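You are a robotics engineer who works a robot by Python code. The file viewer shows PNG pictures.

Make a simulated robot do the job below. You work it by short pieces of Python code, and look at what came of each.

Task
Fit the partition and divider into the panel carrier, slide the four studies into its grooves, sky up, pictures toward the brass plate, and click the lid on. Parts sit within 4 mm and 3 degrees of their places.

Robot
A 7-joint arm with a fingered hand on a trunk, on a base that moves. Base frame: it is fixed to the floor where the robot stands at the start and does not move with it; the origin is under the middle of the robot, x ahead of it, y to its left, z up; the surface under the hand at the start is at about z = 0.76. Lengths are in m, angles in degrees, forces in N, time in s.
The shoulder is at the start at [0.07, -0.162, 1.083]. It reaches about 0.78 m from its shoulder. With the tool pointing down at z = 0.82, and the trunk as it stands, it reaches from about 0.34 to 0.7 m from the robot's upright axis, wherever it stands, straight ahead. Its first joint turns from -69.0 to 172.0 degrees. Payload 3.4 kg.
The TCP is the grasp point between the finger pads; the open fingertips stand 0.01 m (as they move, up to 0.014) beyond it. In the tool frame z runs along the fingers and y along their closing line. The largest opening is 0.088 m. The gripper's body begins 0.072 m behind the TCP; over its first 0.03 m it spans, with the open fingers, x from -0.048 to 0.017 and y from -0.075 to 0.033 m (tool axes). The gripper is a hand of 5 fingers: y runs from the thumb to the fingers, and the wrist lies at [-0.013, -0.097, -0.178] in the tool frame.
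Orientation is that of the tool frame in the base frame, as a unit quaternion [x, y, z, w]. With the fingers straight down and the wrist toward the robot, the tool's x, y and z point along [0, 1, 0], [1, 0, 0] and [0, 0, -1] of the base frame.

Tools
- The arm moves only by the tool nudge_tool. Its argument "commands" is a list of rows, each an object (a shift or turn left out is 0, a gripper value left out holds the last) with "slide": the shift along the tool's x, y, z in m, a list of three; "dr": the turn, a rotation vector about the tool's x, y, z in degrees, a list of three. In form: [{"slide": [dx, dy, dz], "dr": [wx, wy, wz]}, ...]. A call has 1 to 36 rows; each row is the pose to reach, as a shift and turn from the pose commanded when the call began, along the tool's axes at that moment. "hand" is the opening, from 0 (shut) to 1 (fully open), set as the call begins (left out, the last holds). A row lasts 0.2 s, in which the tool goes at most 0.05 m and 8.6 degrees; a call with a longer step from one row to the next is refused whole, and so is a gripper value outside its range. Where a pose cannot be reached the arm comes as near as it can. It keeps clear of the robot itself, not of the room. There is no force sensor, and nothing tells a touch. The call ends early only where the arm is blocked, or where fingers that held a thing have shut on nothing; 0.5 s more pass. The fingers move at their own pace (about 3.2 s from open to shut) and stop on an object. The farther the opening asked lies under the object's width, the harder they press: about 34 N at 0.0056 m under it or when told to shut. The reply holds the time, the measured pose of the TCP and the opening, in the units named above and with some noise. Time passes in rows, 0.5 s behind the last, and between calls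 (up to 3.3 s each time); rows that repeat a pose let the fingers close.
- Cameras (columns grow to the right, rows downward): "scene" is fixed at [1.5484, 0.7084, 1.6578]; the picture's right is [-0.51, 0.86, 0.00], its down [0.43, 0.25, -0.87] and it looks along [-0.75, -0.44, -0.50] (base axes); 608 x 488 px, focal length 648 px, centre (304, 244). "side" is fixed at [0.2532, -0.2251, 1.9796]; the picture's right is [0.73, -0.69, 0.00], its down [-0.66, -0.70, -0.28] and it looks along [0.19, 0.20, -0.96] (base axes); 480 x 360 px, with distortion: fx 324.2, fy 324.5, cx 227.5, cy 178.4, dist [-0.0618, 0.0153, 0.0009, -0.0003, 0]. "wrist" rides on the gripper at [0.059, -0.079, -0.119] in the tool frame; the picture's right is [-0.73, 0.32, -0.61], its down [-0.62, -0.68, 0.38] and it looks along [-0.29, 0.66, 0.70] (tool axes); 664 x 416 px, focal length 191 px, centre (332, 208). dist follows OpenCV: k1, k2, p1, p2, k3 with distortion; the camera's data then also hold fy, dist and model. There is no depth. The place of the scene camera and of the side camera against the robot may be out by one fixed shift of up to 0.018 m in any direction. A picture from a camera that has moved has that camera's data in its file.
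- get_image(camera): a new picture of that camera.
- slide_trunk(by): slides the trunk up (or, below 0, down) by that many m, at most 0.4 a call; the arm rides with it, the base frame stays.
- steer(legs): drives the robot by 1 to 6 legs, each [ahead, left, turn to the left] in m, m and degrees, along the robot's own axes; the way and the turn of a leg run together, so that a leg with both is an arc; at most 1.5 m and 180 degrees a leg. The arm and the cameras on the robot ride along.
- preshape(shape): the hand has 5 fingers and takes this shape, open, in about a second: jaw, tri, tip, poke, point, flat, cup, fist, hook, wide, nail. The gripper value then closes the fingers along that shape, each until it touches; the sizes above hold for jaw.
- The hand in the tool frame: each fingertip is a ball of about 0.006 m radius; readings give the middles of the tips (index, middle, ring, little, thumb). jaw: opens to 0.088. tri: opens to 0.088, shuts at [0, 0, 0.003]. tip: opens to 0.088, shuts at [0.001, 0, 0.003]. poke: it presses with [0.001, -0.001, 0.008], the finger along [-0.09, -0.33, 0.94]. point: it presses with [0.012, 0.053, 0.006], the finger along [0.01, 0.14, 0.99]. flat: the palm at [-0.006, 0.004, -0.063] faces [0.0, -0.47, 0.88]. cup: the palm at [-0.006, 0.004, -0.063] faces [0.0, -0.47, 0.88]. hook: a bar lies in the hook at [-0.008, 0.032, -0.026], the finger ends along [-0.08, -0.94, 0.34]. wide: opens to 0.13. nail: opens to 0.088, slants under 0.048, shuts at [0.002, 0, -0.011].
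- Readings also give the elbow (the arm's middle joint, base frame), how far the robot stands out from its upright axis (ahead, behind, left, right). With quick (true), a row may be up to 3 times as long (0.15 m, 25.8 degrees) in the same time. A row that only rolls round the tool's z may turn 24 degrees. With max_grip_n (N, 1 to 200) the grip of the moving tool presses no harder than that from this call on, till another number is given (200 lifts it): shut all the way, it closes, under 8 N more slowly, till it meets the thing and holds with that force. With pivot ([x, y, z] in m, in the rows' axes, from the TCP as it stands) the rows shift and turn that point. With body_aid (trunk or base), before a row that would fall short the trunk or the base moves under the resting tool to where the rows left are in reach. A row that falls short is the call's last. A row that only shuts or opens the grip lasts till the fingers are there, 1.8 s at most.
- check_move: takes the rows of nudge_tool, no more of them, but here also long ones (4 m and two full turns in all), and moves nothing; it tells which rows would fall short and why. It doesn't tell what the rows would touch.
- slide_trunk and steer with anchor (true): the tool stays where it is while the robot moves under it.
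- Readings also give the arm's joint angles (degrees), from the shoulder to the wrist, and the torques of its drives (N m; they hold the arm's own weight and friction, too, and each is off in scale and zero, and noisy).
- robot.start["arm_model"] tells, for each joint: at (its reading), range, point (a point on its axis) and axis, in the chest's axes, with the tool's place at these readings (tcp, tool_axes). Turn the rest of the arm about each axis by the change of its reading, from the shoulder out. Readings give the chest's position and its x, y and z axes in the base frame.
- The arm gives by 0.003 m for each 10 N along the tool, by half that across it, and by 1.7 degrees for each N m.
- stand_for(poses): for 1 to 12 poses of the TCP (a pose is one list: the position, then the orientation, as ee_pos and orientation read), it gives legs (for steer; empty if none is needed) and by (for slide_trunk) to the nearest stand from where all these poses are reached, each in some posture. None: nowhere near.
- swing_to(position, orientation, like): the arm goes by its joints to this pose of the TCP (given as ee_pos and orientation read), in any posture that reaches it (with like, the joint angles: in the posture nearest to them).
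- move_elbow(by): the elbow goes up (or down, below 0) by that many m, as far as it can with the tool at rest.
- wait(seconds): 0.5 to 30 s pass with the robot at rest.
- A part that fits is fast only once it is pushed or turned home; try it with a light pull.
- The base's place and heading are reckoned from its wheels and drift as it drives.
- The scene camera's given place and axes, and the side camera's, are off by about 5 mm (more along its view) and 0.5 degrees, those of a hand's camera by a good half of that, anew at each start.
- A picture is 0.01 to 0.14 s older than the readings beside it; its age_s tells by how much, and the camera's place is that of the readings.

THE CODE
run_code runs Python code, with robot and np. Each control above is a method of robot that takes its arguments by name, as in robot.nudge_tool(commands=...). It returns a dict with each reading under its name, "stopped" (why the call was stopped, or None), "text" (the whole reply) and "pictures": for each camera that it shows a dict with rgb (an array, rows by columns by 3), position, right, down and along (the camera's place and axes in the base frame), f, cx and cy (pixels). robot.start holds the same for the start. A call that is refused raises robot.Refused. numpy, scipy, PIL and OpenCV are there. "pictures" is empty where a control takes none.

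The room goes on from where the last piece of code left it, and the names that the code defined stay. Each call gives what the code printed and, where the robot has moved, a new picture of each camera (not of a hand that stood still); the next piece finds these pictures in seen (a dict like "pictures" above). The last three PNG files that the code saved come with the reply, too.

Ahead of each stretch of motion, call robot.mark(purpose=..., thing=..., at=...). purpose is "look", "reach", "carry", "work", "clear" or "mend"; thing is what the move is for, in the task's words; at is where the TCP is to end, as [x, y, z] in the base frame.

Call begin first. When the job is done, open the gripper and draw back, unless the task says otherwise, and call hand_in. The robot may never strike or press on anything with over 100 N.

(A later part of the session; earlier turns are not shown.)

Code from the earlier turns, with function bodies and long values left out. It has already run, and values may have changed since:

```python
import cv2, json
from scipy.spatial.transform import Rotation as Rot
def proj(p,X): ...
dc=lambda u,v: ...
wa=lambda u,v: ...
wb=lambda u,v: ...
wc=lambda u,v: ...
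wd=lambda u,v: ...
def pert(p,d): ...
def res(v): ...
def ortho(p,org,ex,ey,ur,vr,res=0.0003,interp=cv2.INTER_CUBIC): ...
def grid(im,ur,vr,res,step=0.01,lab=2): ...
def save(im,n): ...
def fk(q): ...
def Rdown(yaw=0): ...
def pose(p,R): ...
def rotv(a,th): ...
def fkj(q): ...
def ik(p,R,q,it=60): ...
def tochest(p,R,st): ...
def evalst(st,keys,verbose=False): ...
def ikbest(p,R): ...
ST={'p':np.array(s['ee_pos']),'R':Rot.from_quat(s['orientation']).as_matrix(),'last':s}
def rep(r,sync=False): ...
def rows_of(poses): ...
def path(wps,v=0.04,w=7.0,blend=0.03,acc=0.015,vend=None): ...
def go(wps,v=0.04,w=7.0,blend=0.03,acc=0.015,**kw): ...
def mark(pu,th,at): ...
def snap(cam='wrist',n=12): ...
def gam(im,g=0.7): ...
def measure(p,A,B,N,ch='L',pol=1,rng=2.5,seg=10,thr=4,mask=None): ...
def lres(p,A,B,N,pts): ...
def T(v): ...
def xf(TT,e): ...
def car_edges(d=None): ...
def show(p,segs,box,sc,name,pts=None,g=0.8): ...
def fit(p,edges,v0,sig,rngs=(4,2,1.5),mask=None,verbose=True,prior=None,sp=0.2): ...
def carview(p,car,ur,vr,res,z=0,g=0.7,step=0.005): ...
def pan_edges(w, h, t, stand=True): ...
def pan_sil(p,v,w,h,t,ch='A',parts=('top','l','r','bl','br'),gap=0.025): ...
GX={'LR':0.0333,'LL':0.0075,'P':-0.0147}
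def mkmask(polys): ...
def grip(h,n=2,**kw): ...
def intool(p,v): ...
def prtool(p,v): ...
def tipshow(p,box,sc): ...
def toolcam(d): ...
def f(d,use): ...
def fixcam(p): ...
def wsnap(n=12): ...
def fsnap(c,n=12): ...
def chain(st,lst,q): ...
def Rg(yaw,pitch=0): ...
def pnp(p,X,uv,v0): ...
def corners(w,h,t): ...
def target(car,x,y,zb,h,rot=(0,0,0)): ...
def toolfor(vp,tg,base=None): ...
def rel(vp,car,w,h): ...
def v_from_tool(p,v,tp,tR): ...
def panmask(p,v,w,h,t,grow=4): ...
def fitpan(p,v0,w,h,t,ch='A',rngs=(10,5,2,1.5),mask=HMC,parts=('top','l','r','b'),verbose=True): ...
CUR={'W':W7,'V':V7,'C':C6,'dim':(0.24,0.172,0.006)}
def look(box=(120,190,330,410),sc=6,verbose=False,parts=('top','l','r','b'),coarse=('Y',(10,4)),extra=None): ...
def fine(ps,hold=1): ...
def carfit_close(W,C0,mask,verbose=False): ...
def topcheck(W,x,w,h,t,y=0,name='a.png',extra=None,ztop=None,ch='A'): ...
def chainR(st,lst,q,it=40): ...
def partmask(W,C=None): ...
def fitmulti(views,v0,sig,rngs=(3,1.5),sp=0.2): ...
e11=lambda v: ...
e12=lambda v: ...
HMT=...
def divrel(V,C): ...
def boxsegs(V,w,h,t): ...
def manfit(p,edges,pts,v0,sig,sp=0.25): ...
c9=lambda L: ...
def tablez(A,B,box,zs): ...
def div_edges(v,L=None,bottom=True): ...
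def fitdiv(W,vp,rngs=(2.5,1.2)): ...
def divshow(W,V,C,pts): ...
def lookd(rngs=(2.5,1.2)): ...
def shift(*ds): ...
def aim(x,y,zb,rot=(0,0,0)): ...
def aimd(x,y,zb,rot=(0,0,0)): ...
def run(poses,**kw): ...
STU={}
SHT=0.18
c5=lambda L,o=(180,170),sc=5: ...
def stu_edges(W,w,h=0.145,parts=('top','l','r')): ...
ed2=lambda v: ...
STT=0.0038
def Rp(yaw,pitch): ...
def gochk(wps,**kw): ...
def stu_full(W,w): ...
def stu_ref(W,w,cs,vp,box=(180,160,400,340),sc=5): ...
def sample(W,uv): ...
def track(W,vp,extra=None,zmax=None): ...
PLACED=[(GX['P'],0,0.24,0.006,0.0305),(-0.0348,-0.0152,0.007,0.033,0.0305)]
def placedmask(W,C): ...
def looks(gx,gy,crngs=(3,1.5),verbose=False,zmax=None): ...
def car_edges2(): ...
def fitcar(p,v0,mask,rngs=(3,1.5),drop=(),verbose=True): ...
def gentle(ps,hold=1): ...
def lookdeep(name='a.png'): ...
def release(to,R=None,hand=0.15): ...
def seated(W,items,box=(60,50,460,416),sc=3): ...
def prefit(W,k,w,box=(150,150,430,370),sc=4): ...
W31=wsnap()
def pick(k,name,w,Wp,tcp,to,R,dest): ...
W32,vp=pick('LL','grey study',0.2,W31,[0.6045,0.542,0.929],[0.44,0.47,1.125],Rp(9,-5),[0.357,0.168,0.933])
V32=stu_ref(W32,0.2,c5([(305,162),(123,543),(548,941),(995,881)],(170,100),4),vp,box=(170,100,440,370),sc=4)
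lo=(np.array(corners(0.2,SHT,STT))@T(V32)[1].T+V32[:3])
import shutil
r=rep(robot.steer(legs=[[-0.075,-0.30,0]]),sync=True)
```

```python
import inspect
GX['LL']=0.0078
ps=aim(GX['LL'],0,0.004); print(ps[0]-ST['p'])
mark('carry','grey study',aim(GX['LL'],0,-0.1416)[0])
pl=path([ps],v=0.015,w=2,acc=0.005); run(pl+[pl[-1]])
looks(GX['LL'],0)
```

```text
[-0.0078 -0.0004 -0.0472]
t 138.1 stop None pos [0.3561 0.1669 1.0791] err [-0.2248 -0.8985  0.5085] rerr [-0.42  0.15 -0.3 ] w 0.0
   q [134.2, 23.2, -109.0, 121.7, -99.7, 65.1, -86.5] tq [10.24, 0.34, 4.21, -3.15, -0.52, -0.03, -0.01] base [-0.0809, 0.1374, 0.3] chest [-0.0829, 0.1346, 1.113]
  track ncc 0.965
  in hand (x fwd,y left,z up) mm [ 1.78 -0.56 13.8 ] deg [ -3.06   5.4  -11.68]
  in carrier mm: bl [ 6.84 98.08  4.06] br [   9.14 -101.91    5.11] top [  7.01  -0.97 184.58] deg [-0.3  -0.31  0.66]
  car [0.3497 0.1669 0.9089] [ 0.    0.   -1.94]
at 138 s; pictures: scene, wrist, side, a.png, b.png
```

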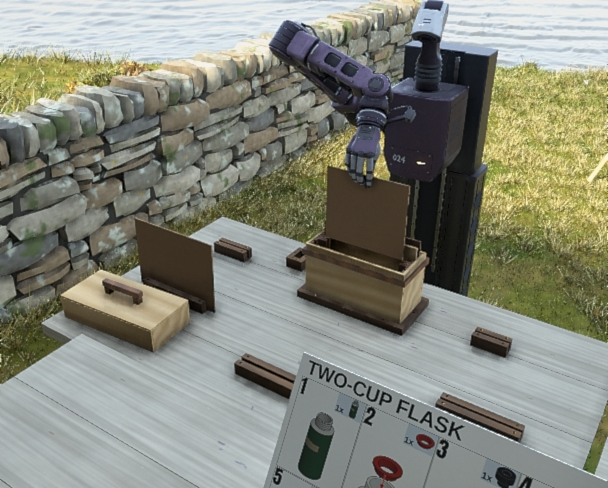

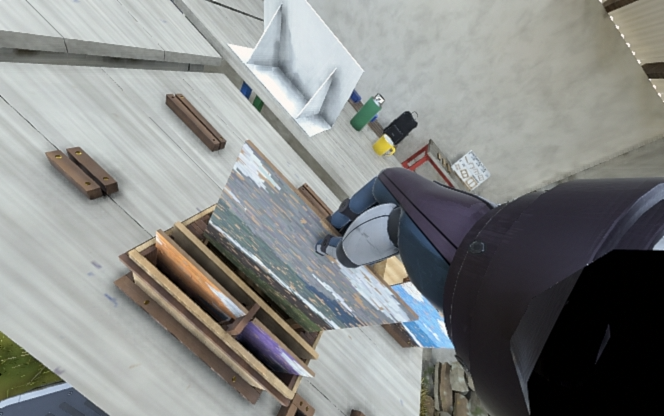

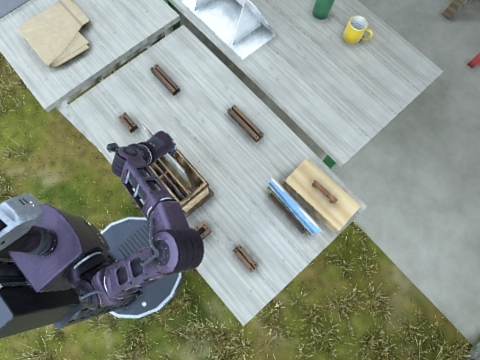

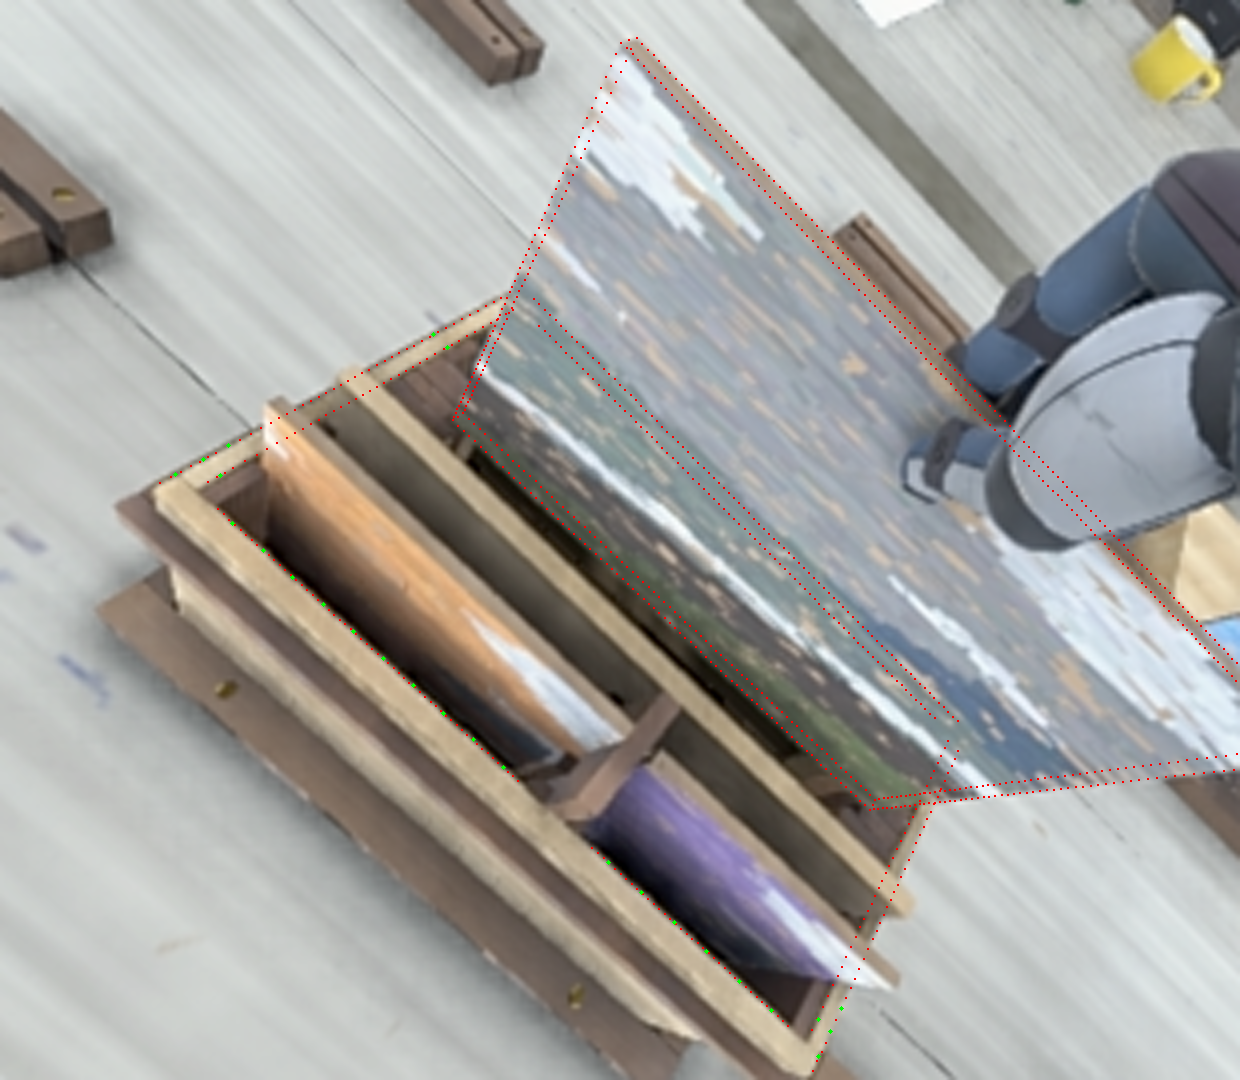

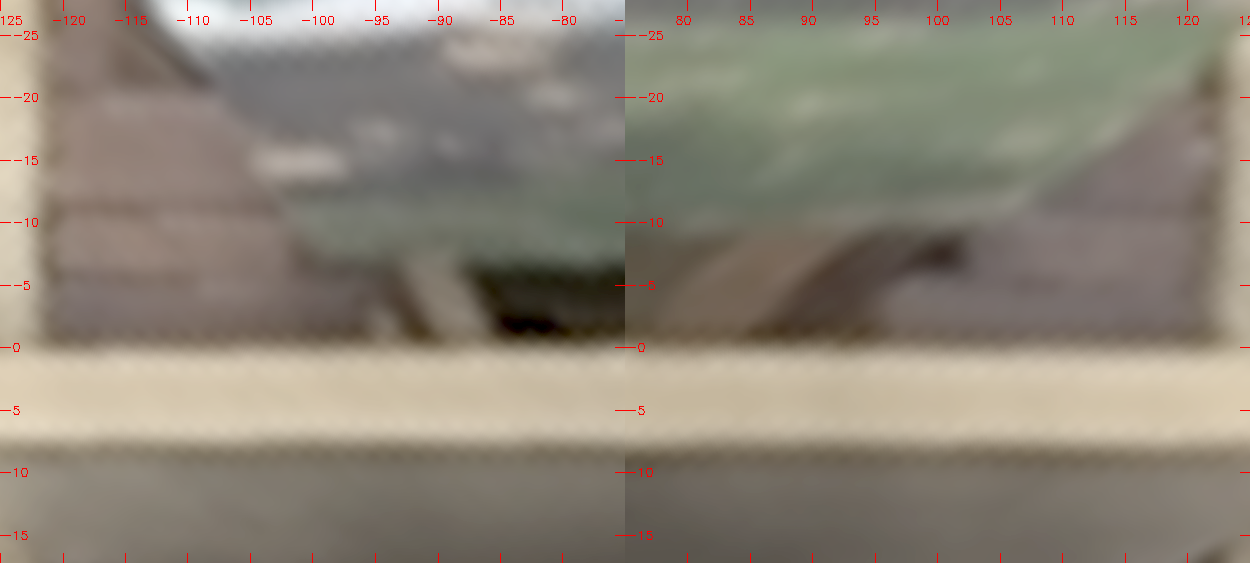

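```python
GX['LL']=0.0079
pl=[aim(GX['LL'],-0.0002,z,(0,0,0.15)) for z in (0.002,-0.001,-0.0035)]
run(pl+[pl[-1]])
looks(GX['LL'],0)
```

```text
t 139.1 stop None pos [0.358  0.1686 1.0704] err [ 0.8276 -0.0317 -0.1271] rerr [-0.21  0.31  0.41] w 0.0
   q [133.2, 23.2, -109.4, 122.2, -101.1, 64.7, -85.2] tq [10.49, -0.35, 4.51, -2.71, -0.63, 0.03, 0.06] base [-0.0809, 0.1374, 0.3] chest [-0.0829, 0.1346, 1.113]
  track ncc 0.962
  in hand (x fwd,y left,z up) mm [ 1.79 -0.58 13.79] deg [ -3.06   5.4  -11.67]
  in carrier mm: bl [  6.59 100.46  -3.58] br [  8.94 -99.53  -4.19] top [  8.01  -0.07 176.11] deg [0.17 0.08 0.67]
  car [0.35   0.1672 0.9085] [ 0.01 -0.01 -1.84]
at 139 s; pictures: scene, wrist, side, a.png, b.png
```

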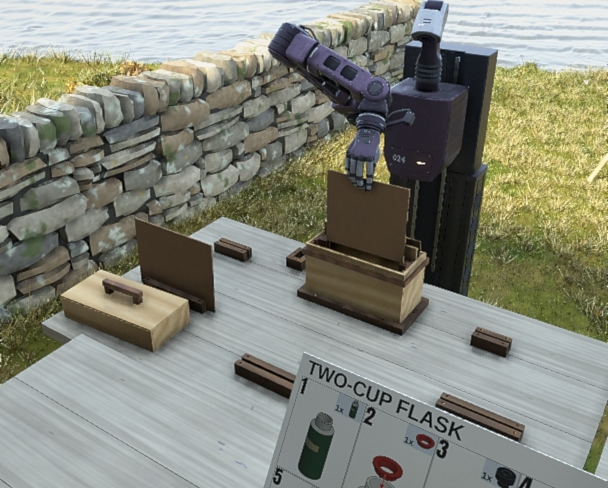

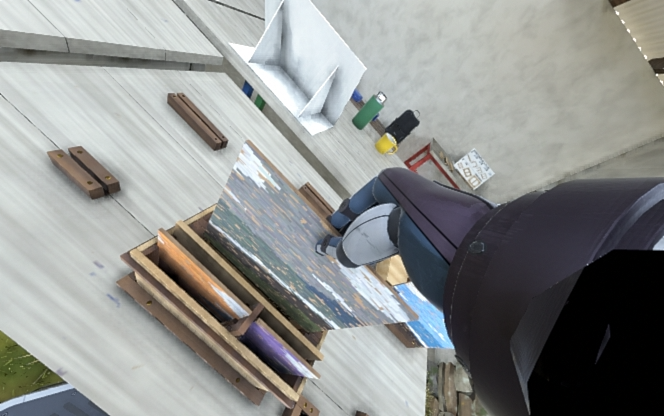

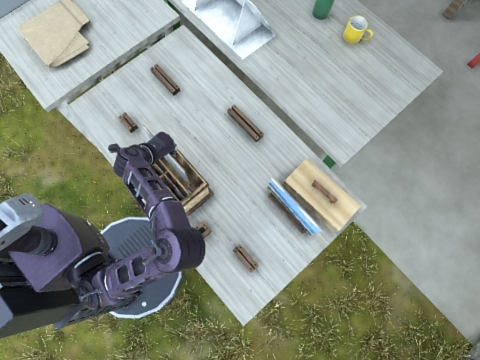

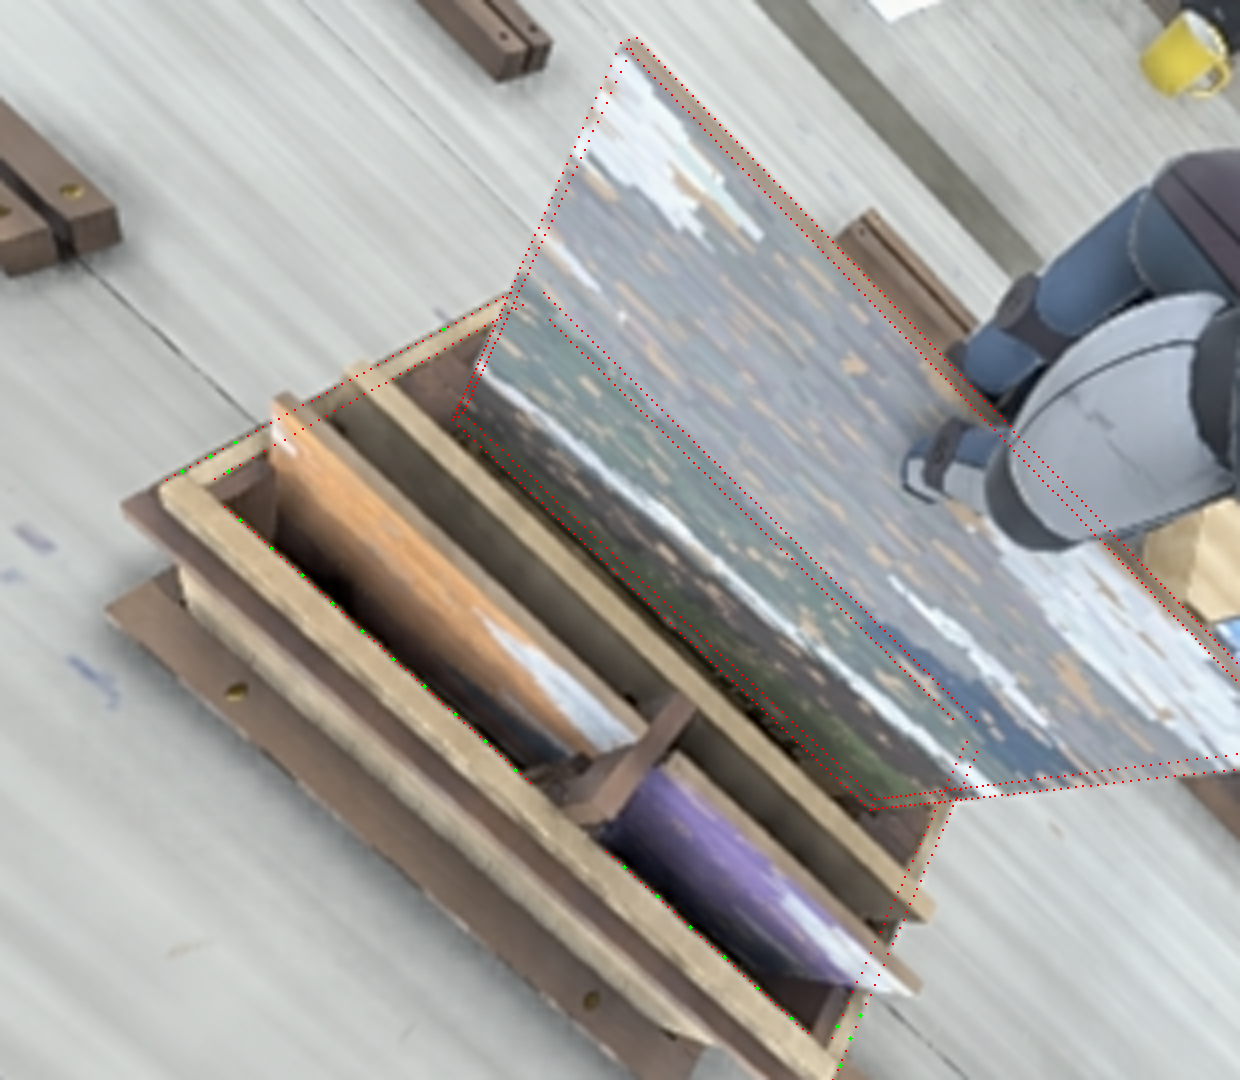

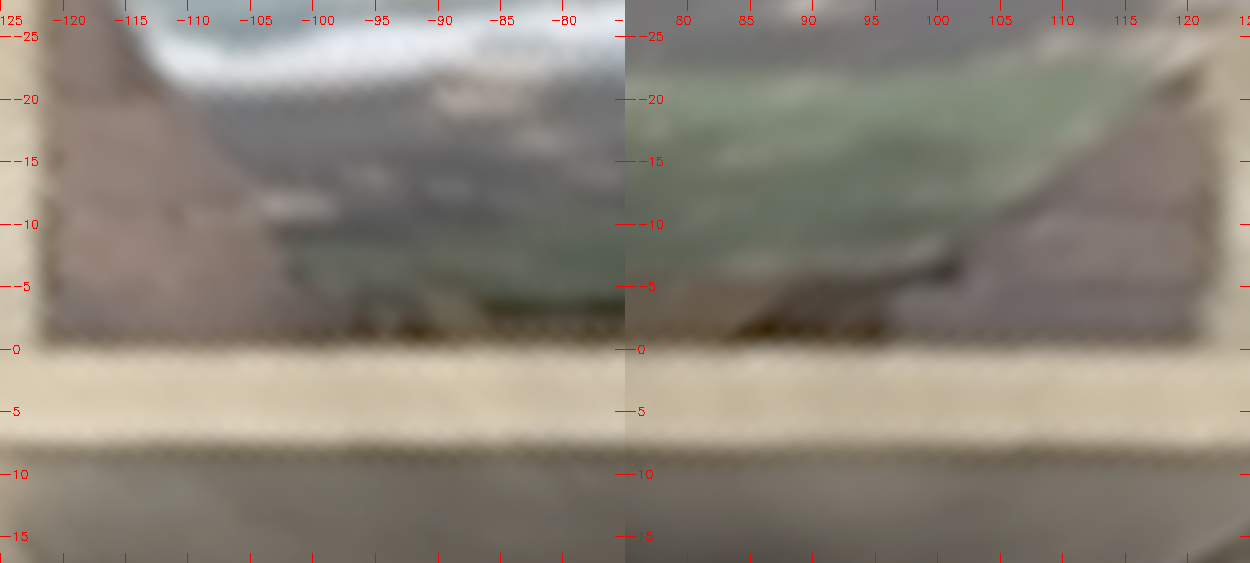

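```python
pl=[aim(GX['LL'],0.0,z,(0.1,0,0.15)) for z in (-0.0045,-0.0065,-0.009)]
run(pl)
looks(GX['LL'],0,zmax=0.17)
```

```text
t 140.2 stop None pos [0.358  0.1686 1.0655] err [0.8791 0.1759 0.0926] rerr [-0.09  0.39  0.45] w 0.0
   q [132.6, 22.9, -109.7, 122.6, -102.2, 64.8, -83.9] tq [9.66, 0.34, 3.87, -2.75, -0.61, -0.09, 0.09] base [-0.0809, 0.1374, 0.3] chest [-0.0829, 0.1346, 1.113]
  track ncc 0.957
  in hand (x fwd,y left,z up) mm [ 1.77 -0.57 13.8 ] deg [ -3.07   5.38 -11.67]
  in carrier mm: bl [  7.69 100.81  -8.74] br [  8.35 -99.18  -9.31] top [  8.41   0.31 170.97] deg [0.16 0.12 0.19]
  car [0.3498 0.1674 0.9088] [ 0.    0.   -1.83]
at 140 s; pictures: scene, wrist, side, a.png, b.png
```

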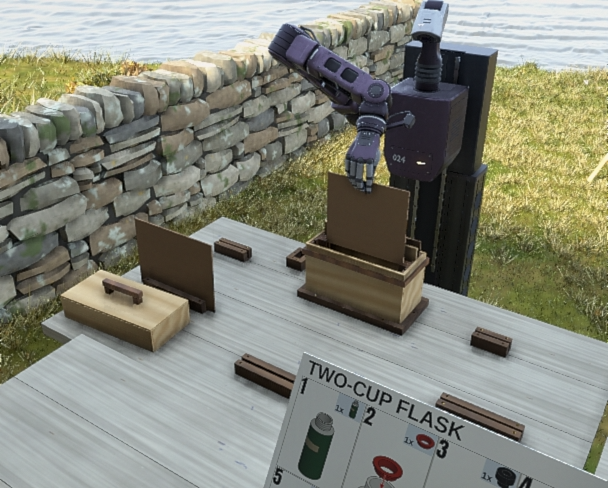

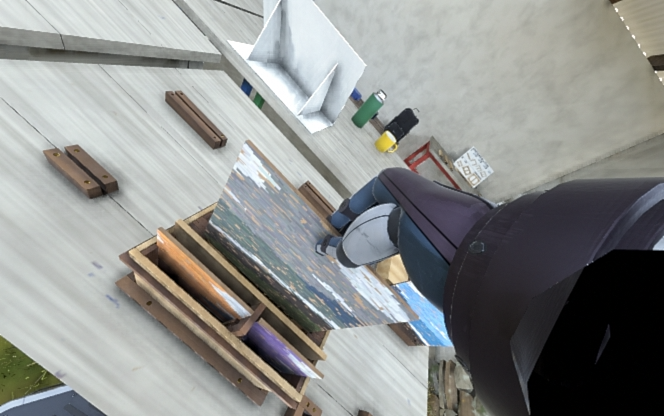

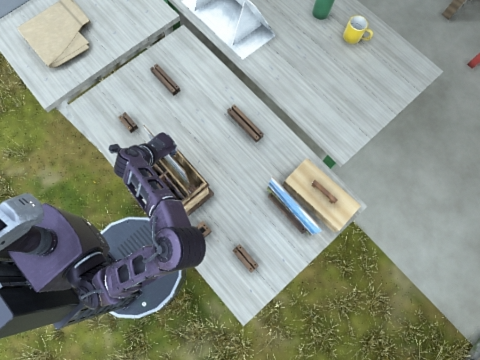

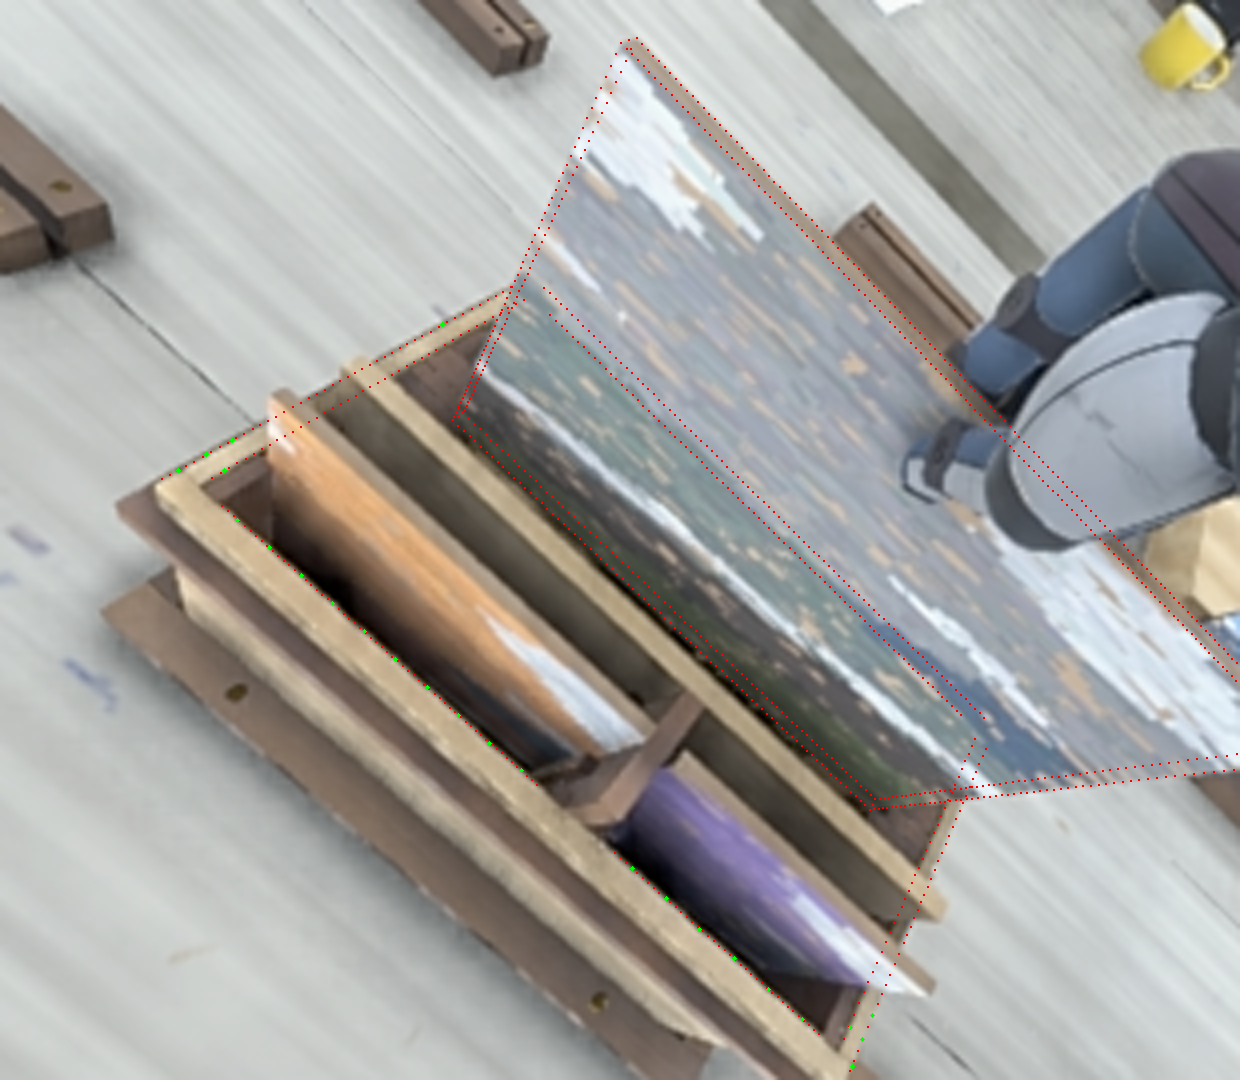

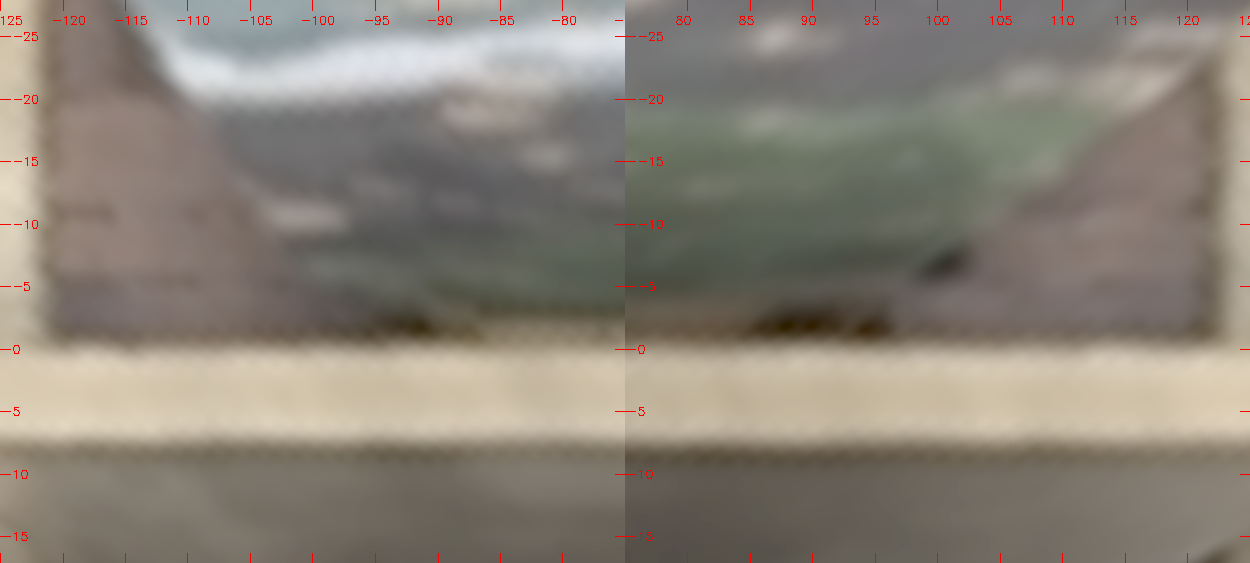

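```python
W=CUR['W']; print(ST['last']['fingertips']); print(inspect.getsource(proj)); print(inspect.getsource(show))
tips=np.array(ST['last']['fingertips']); th=tips[4]
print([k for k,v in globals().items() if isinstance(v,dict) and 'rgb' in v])
if np.linalg.norm(th)>0.2: tht=W['tR'].T@(th-W['tp'])
else: tht=th
print(tht)
sg=[]
for a in (0,20,40,60):
    d=np.array([0,-np.sin(np.radians(a)),-np.cos(np.radians(a))])
    sg.append((W['tp']+W['tR']@tht,W['tp']+W['tR']@(tht+0.025*d)))
show(W,sg,(295,200,395,290),10,'a.png')
```

```text
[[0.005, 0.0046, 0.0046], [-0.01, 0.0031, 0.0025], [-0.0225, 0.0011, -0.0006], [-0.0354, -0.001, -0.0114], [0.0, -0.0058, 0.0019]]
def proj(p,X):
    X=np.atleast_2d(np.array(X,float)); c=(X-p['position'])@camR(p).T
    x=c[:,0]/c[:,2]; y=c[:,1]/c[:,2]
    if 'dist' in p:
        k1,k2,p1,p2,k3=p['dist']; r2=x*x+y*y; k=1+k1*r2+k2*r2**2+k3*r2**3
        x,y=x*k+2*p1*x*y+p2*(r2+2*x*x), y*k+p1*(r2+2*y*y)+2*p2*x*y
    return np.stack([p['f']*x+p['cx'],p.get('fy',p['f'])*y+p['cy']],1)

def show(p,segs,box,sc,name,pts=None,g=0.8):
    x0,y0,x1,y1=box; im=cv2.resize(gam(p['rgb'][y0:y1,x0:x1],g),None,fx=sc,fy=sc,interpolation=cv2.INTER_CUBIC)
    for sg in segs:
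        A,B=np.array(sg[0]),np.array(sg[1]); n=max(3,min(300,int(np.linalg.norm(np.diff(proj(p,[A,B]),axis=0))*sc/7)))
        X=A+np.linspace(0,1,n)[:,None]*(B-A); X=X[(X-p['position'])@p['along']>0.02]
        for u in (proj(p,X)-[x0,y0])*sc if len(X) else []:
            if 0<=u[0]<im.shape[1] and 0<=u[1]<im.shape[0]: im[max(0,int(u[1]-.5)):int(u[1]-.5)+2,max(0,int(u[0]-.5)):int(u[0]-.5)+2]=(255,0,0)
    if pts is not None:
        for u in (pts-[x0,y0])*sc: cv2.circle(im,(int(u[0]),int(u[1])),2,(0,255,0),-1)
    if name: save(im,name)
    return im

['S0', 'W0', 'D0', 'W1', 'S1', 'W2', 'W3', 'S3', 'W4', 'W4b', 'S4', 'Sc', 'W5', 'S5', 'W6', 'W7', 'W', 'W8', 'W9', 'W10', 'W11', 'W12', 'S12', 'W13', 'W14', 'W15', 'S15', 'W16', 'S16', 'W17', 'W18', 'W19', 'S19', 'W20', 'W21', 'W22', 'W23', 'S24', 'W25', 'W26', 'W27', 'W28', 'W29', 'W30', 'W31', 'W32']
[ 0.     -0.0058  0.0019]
at 140 s; pictures: a.png
```

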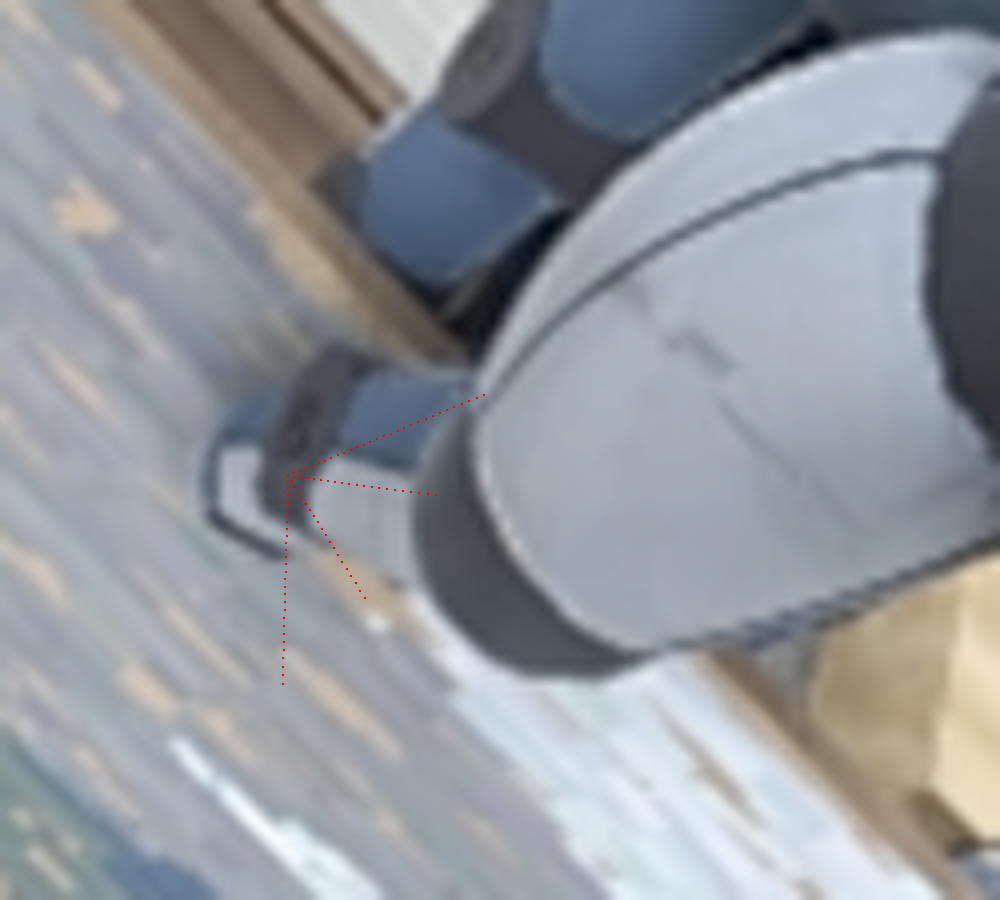

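```python
ps=aim(GX['LL'],0,-0.1385); print(ps[0])
mark('work','grey study',ps[0])
r=gochk([ps],v=0.016,acc=0.004,w=2)
W=wsnap(); vp=v_from_tool(CUR['W'],CUR['V'],W['tp'],W['tR']); rel(vp,CUR['C'],0.2,SHT)
show(W,boxsegs(vp,0.2,SHT,STT),(120,80,460,416),3,'a.png'); print(r['fingertips'])
```

```text
[0.3566 0.1681 0.9359]
t 143.0 stop None pos [0.3577 0.1686 0.9359] err [ 1.0713  0.4909 -0.0307] rerr [-0.09 -0.06  0.03] w 0.0
   q [117.0, 17.5, -120.6, 128.5, -129.4, 66.7, -63.6] tq [11.11, -0.08, 4.49, -1.44, -0.6, 0.34, 0.07] base [-0.0809, 0.1374, 0.3] chest [-0.0828, 0.1347, 1.1132]
  in carrier mm: bl [   9.86  100.16 -138.87] br [   8.74  -99.83 -139.17] top [ 7.8  -0.09 40.98] deg [ 0.08 -0.48 -0.32]
[[0.005, 0.0046, 0.0046], [-0.01, 0.0031, 0.0025], [-0.022, 0.0011, -0.0003], [-0.0356, -0.002, -0.0112], [0.0, -0.0058, 0.0019]]
at 143 s; pictures: scene, wrist, side, a.png
```

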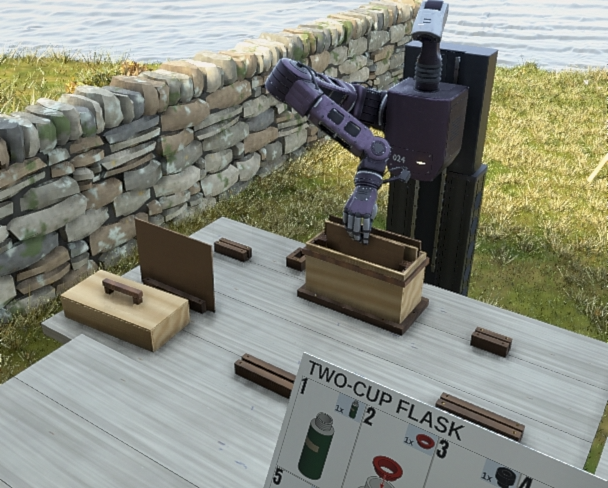

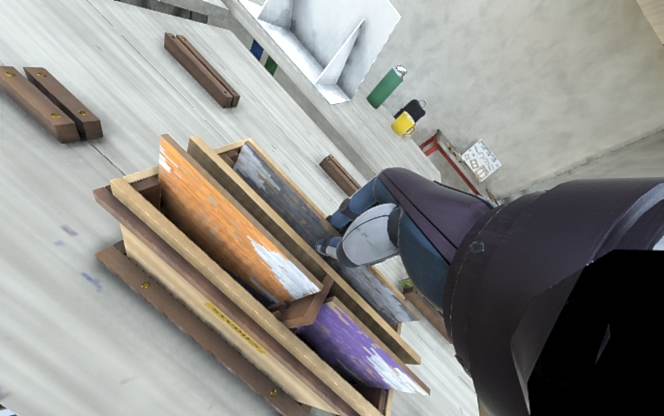

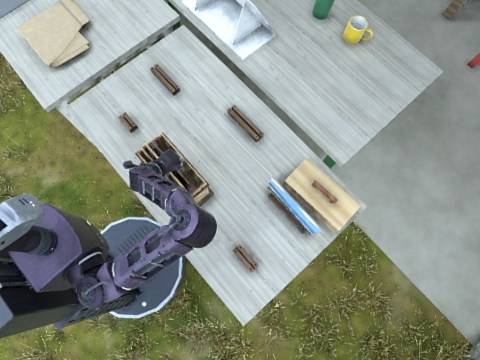

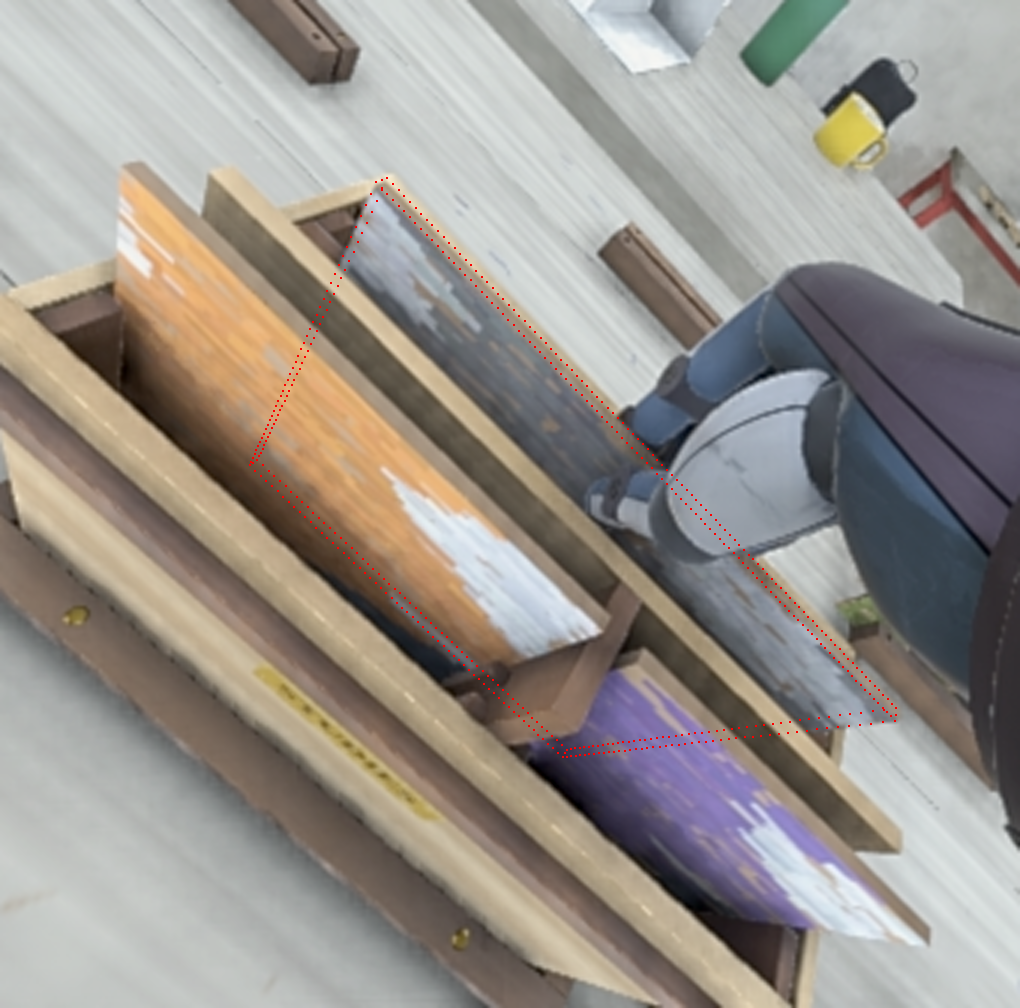

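```python
def release2(to,R=None,hand=0.15):
    pl=shift((0.3,0,0),(1,0,0.2),(2.5,0,1),(3.2,0,5),(3.2,0,14))
    p0,R0=ST['p'],ST['R']; ST['p'],ST['R']=pl[-1]
    pl+=path([(pl[-1][0]+[0,0,0.025],None),(to,R)],v=0.03,acc=0.02,blend=0.015); ST['p'],ST['R']=p0,R0
    return run(pl,hand=hand)
to=np.array([0.44,0.085,1.0]); mark('clear','grey study',to)
release2(to,Rp(4,-5))
PLACED.append((GX['LL'],0,0.2,STT,0.0384))
W33=wsnap(); seated(W33,PLACED,(0,100,440,416),3)
ims=[]
for sgn in (1,-1):
    u=-(sgn*0.12); ims.append(carview(W33,CUR['C'],(u-0.025,u+0.025),(-0.062,-0.005),0.00008,-0.0023,g=0.6))
save(np.hstack(ims),'b.png')
```

```text
t 146.5 stop None pos [0.4402 0.0844 1.0009] err [ 0.2 -0.6  0.9] rerr [-0.02  0.13  0.06] w 0.0148
   q [125.6, 29.5, -123.4, 114.5, -112.7, 57.4, -90.2] tq [10.69, -0.74, 3.98, -1.76, -0.49, 0.03, 0.06] base [-0.0809, 0.1374, 0.3] chest [-0.0828, 0.1344, 1.1133]
  car [0.3496 0.1664 0.9086] [-0.    0.02 -1.94]
at 147 s; pictures: scene, wrist, side, a.png, b.png
```

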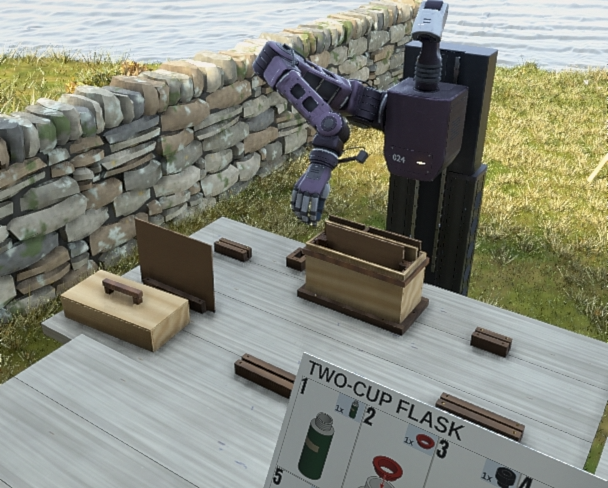

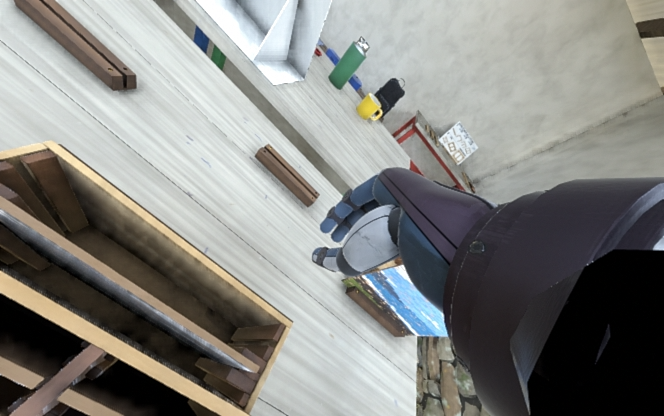

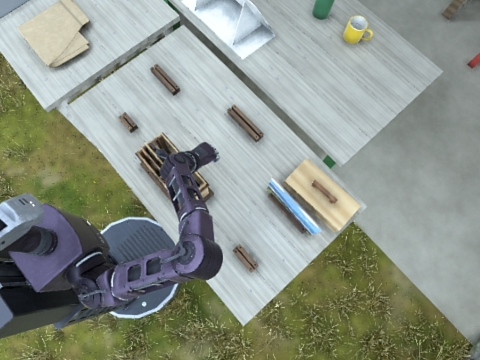

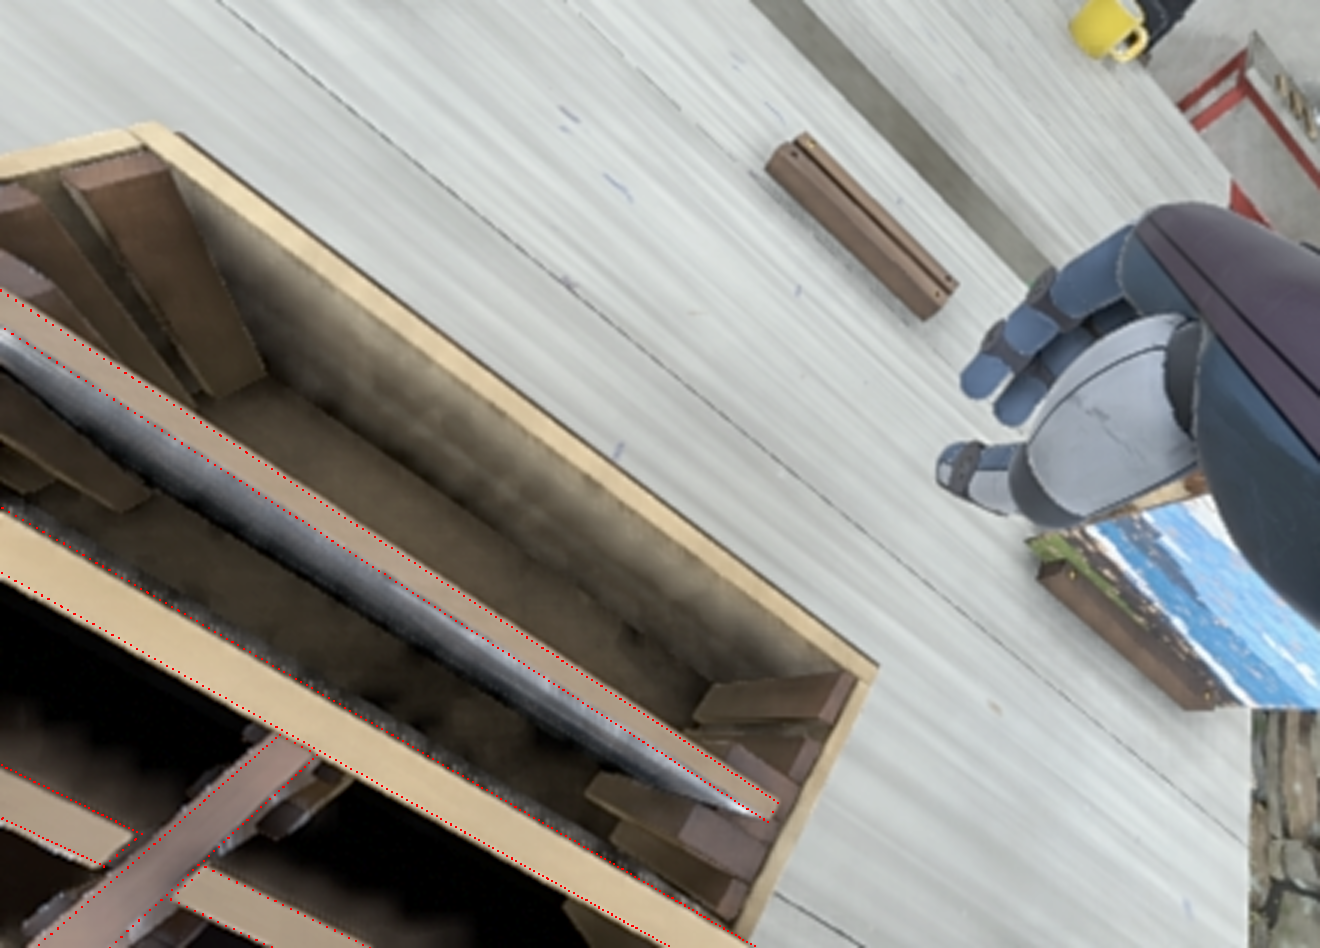

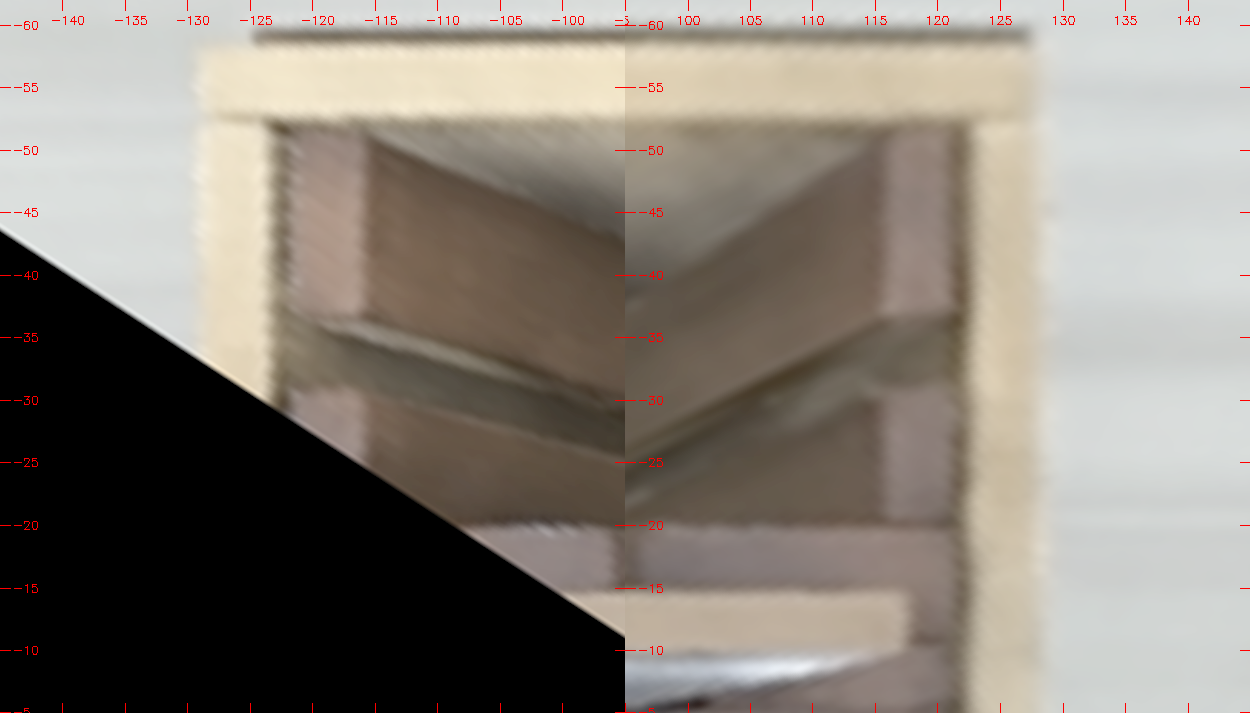

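```python
GX['LR']=0.0338
pre=np.array([0.5685,-0.220,0.975]); mark('reach','blue study',[0.5685,-0.220,0.929])
r=gochk([(np.array([0.555,-0.19,1.0]),Rp(0.5,-5)),(pre,Rp(0,-5))],v=0.045,acc=0.015,hand=0.35)
W34=wsnap(); v,b=prefit(W34,'LR',0.24,(120,100,450,400),4); print(v[:3],Rot.from_rotvec(v[3:]).as_euler('ZYX',degrees=True))
```

```text
t 149.3 stop None pos [ 0.57   -0.2214  0.9745] err [ 1.5 -1.4 -0.5] rerr [ 0.    0.14 -0.08] w 0.0306
   q [107.5, 50.9, -116.2, 63.9, -84.2, 42.8, -165.8] tq [12.25, -3.16, 4.71, -1.3, -0.04, -0.62, -0.01] base [-0.0809, 0.1374, 0.3] chest [-0.0826, 0.1341, 1.1122]
  top n20 -0.10/0.08; l n7 -0.03/0.20; r n7 0.00/0.31; topf n22 0.13/0.14
  pos [ 0.5696 -0.2232  0.9435] zyx [-2.08 -2.04 -0.07] extra [] sd [0.19 0.21 0.29 1.54 2.69 1.13]
foot [ 0.576  -0.2236  0.7636]
[ 0.5696 -0.2232  0.9435] [-2.0834 -2.0433 -0.07  ]
at 149 s; pictures: scene, wrist, side, a.png
```

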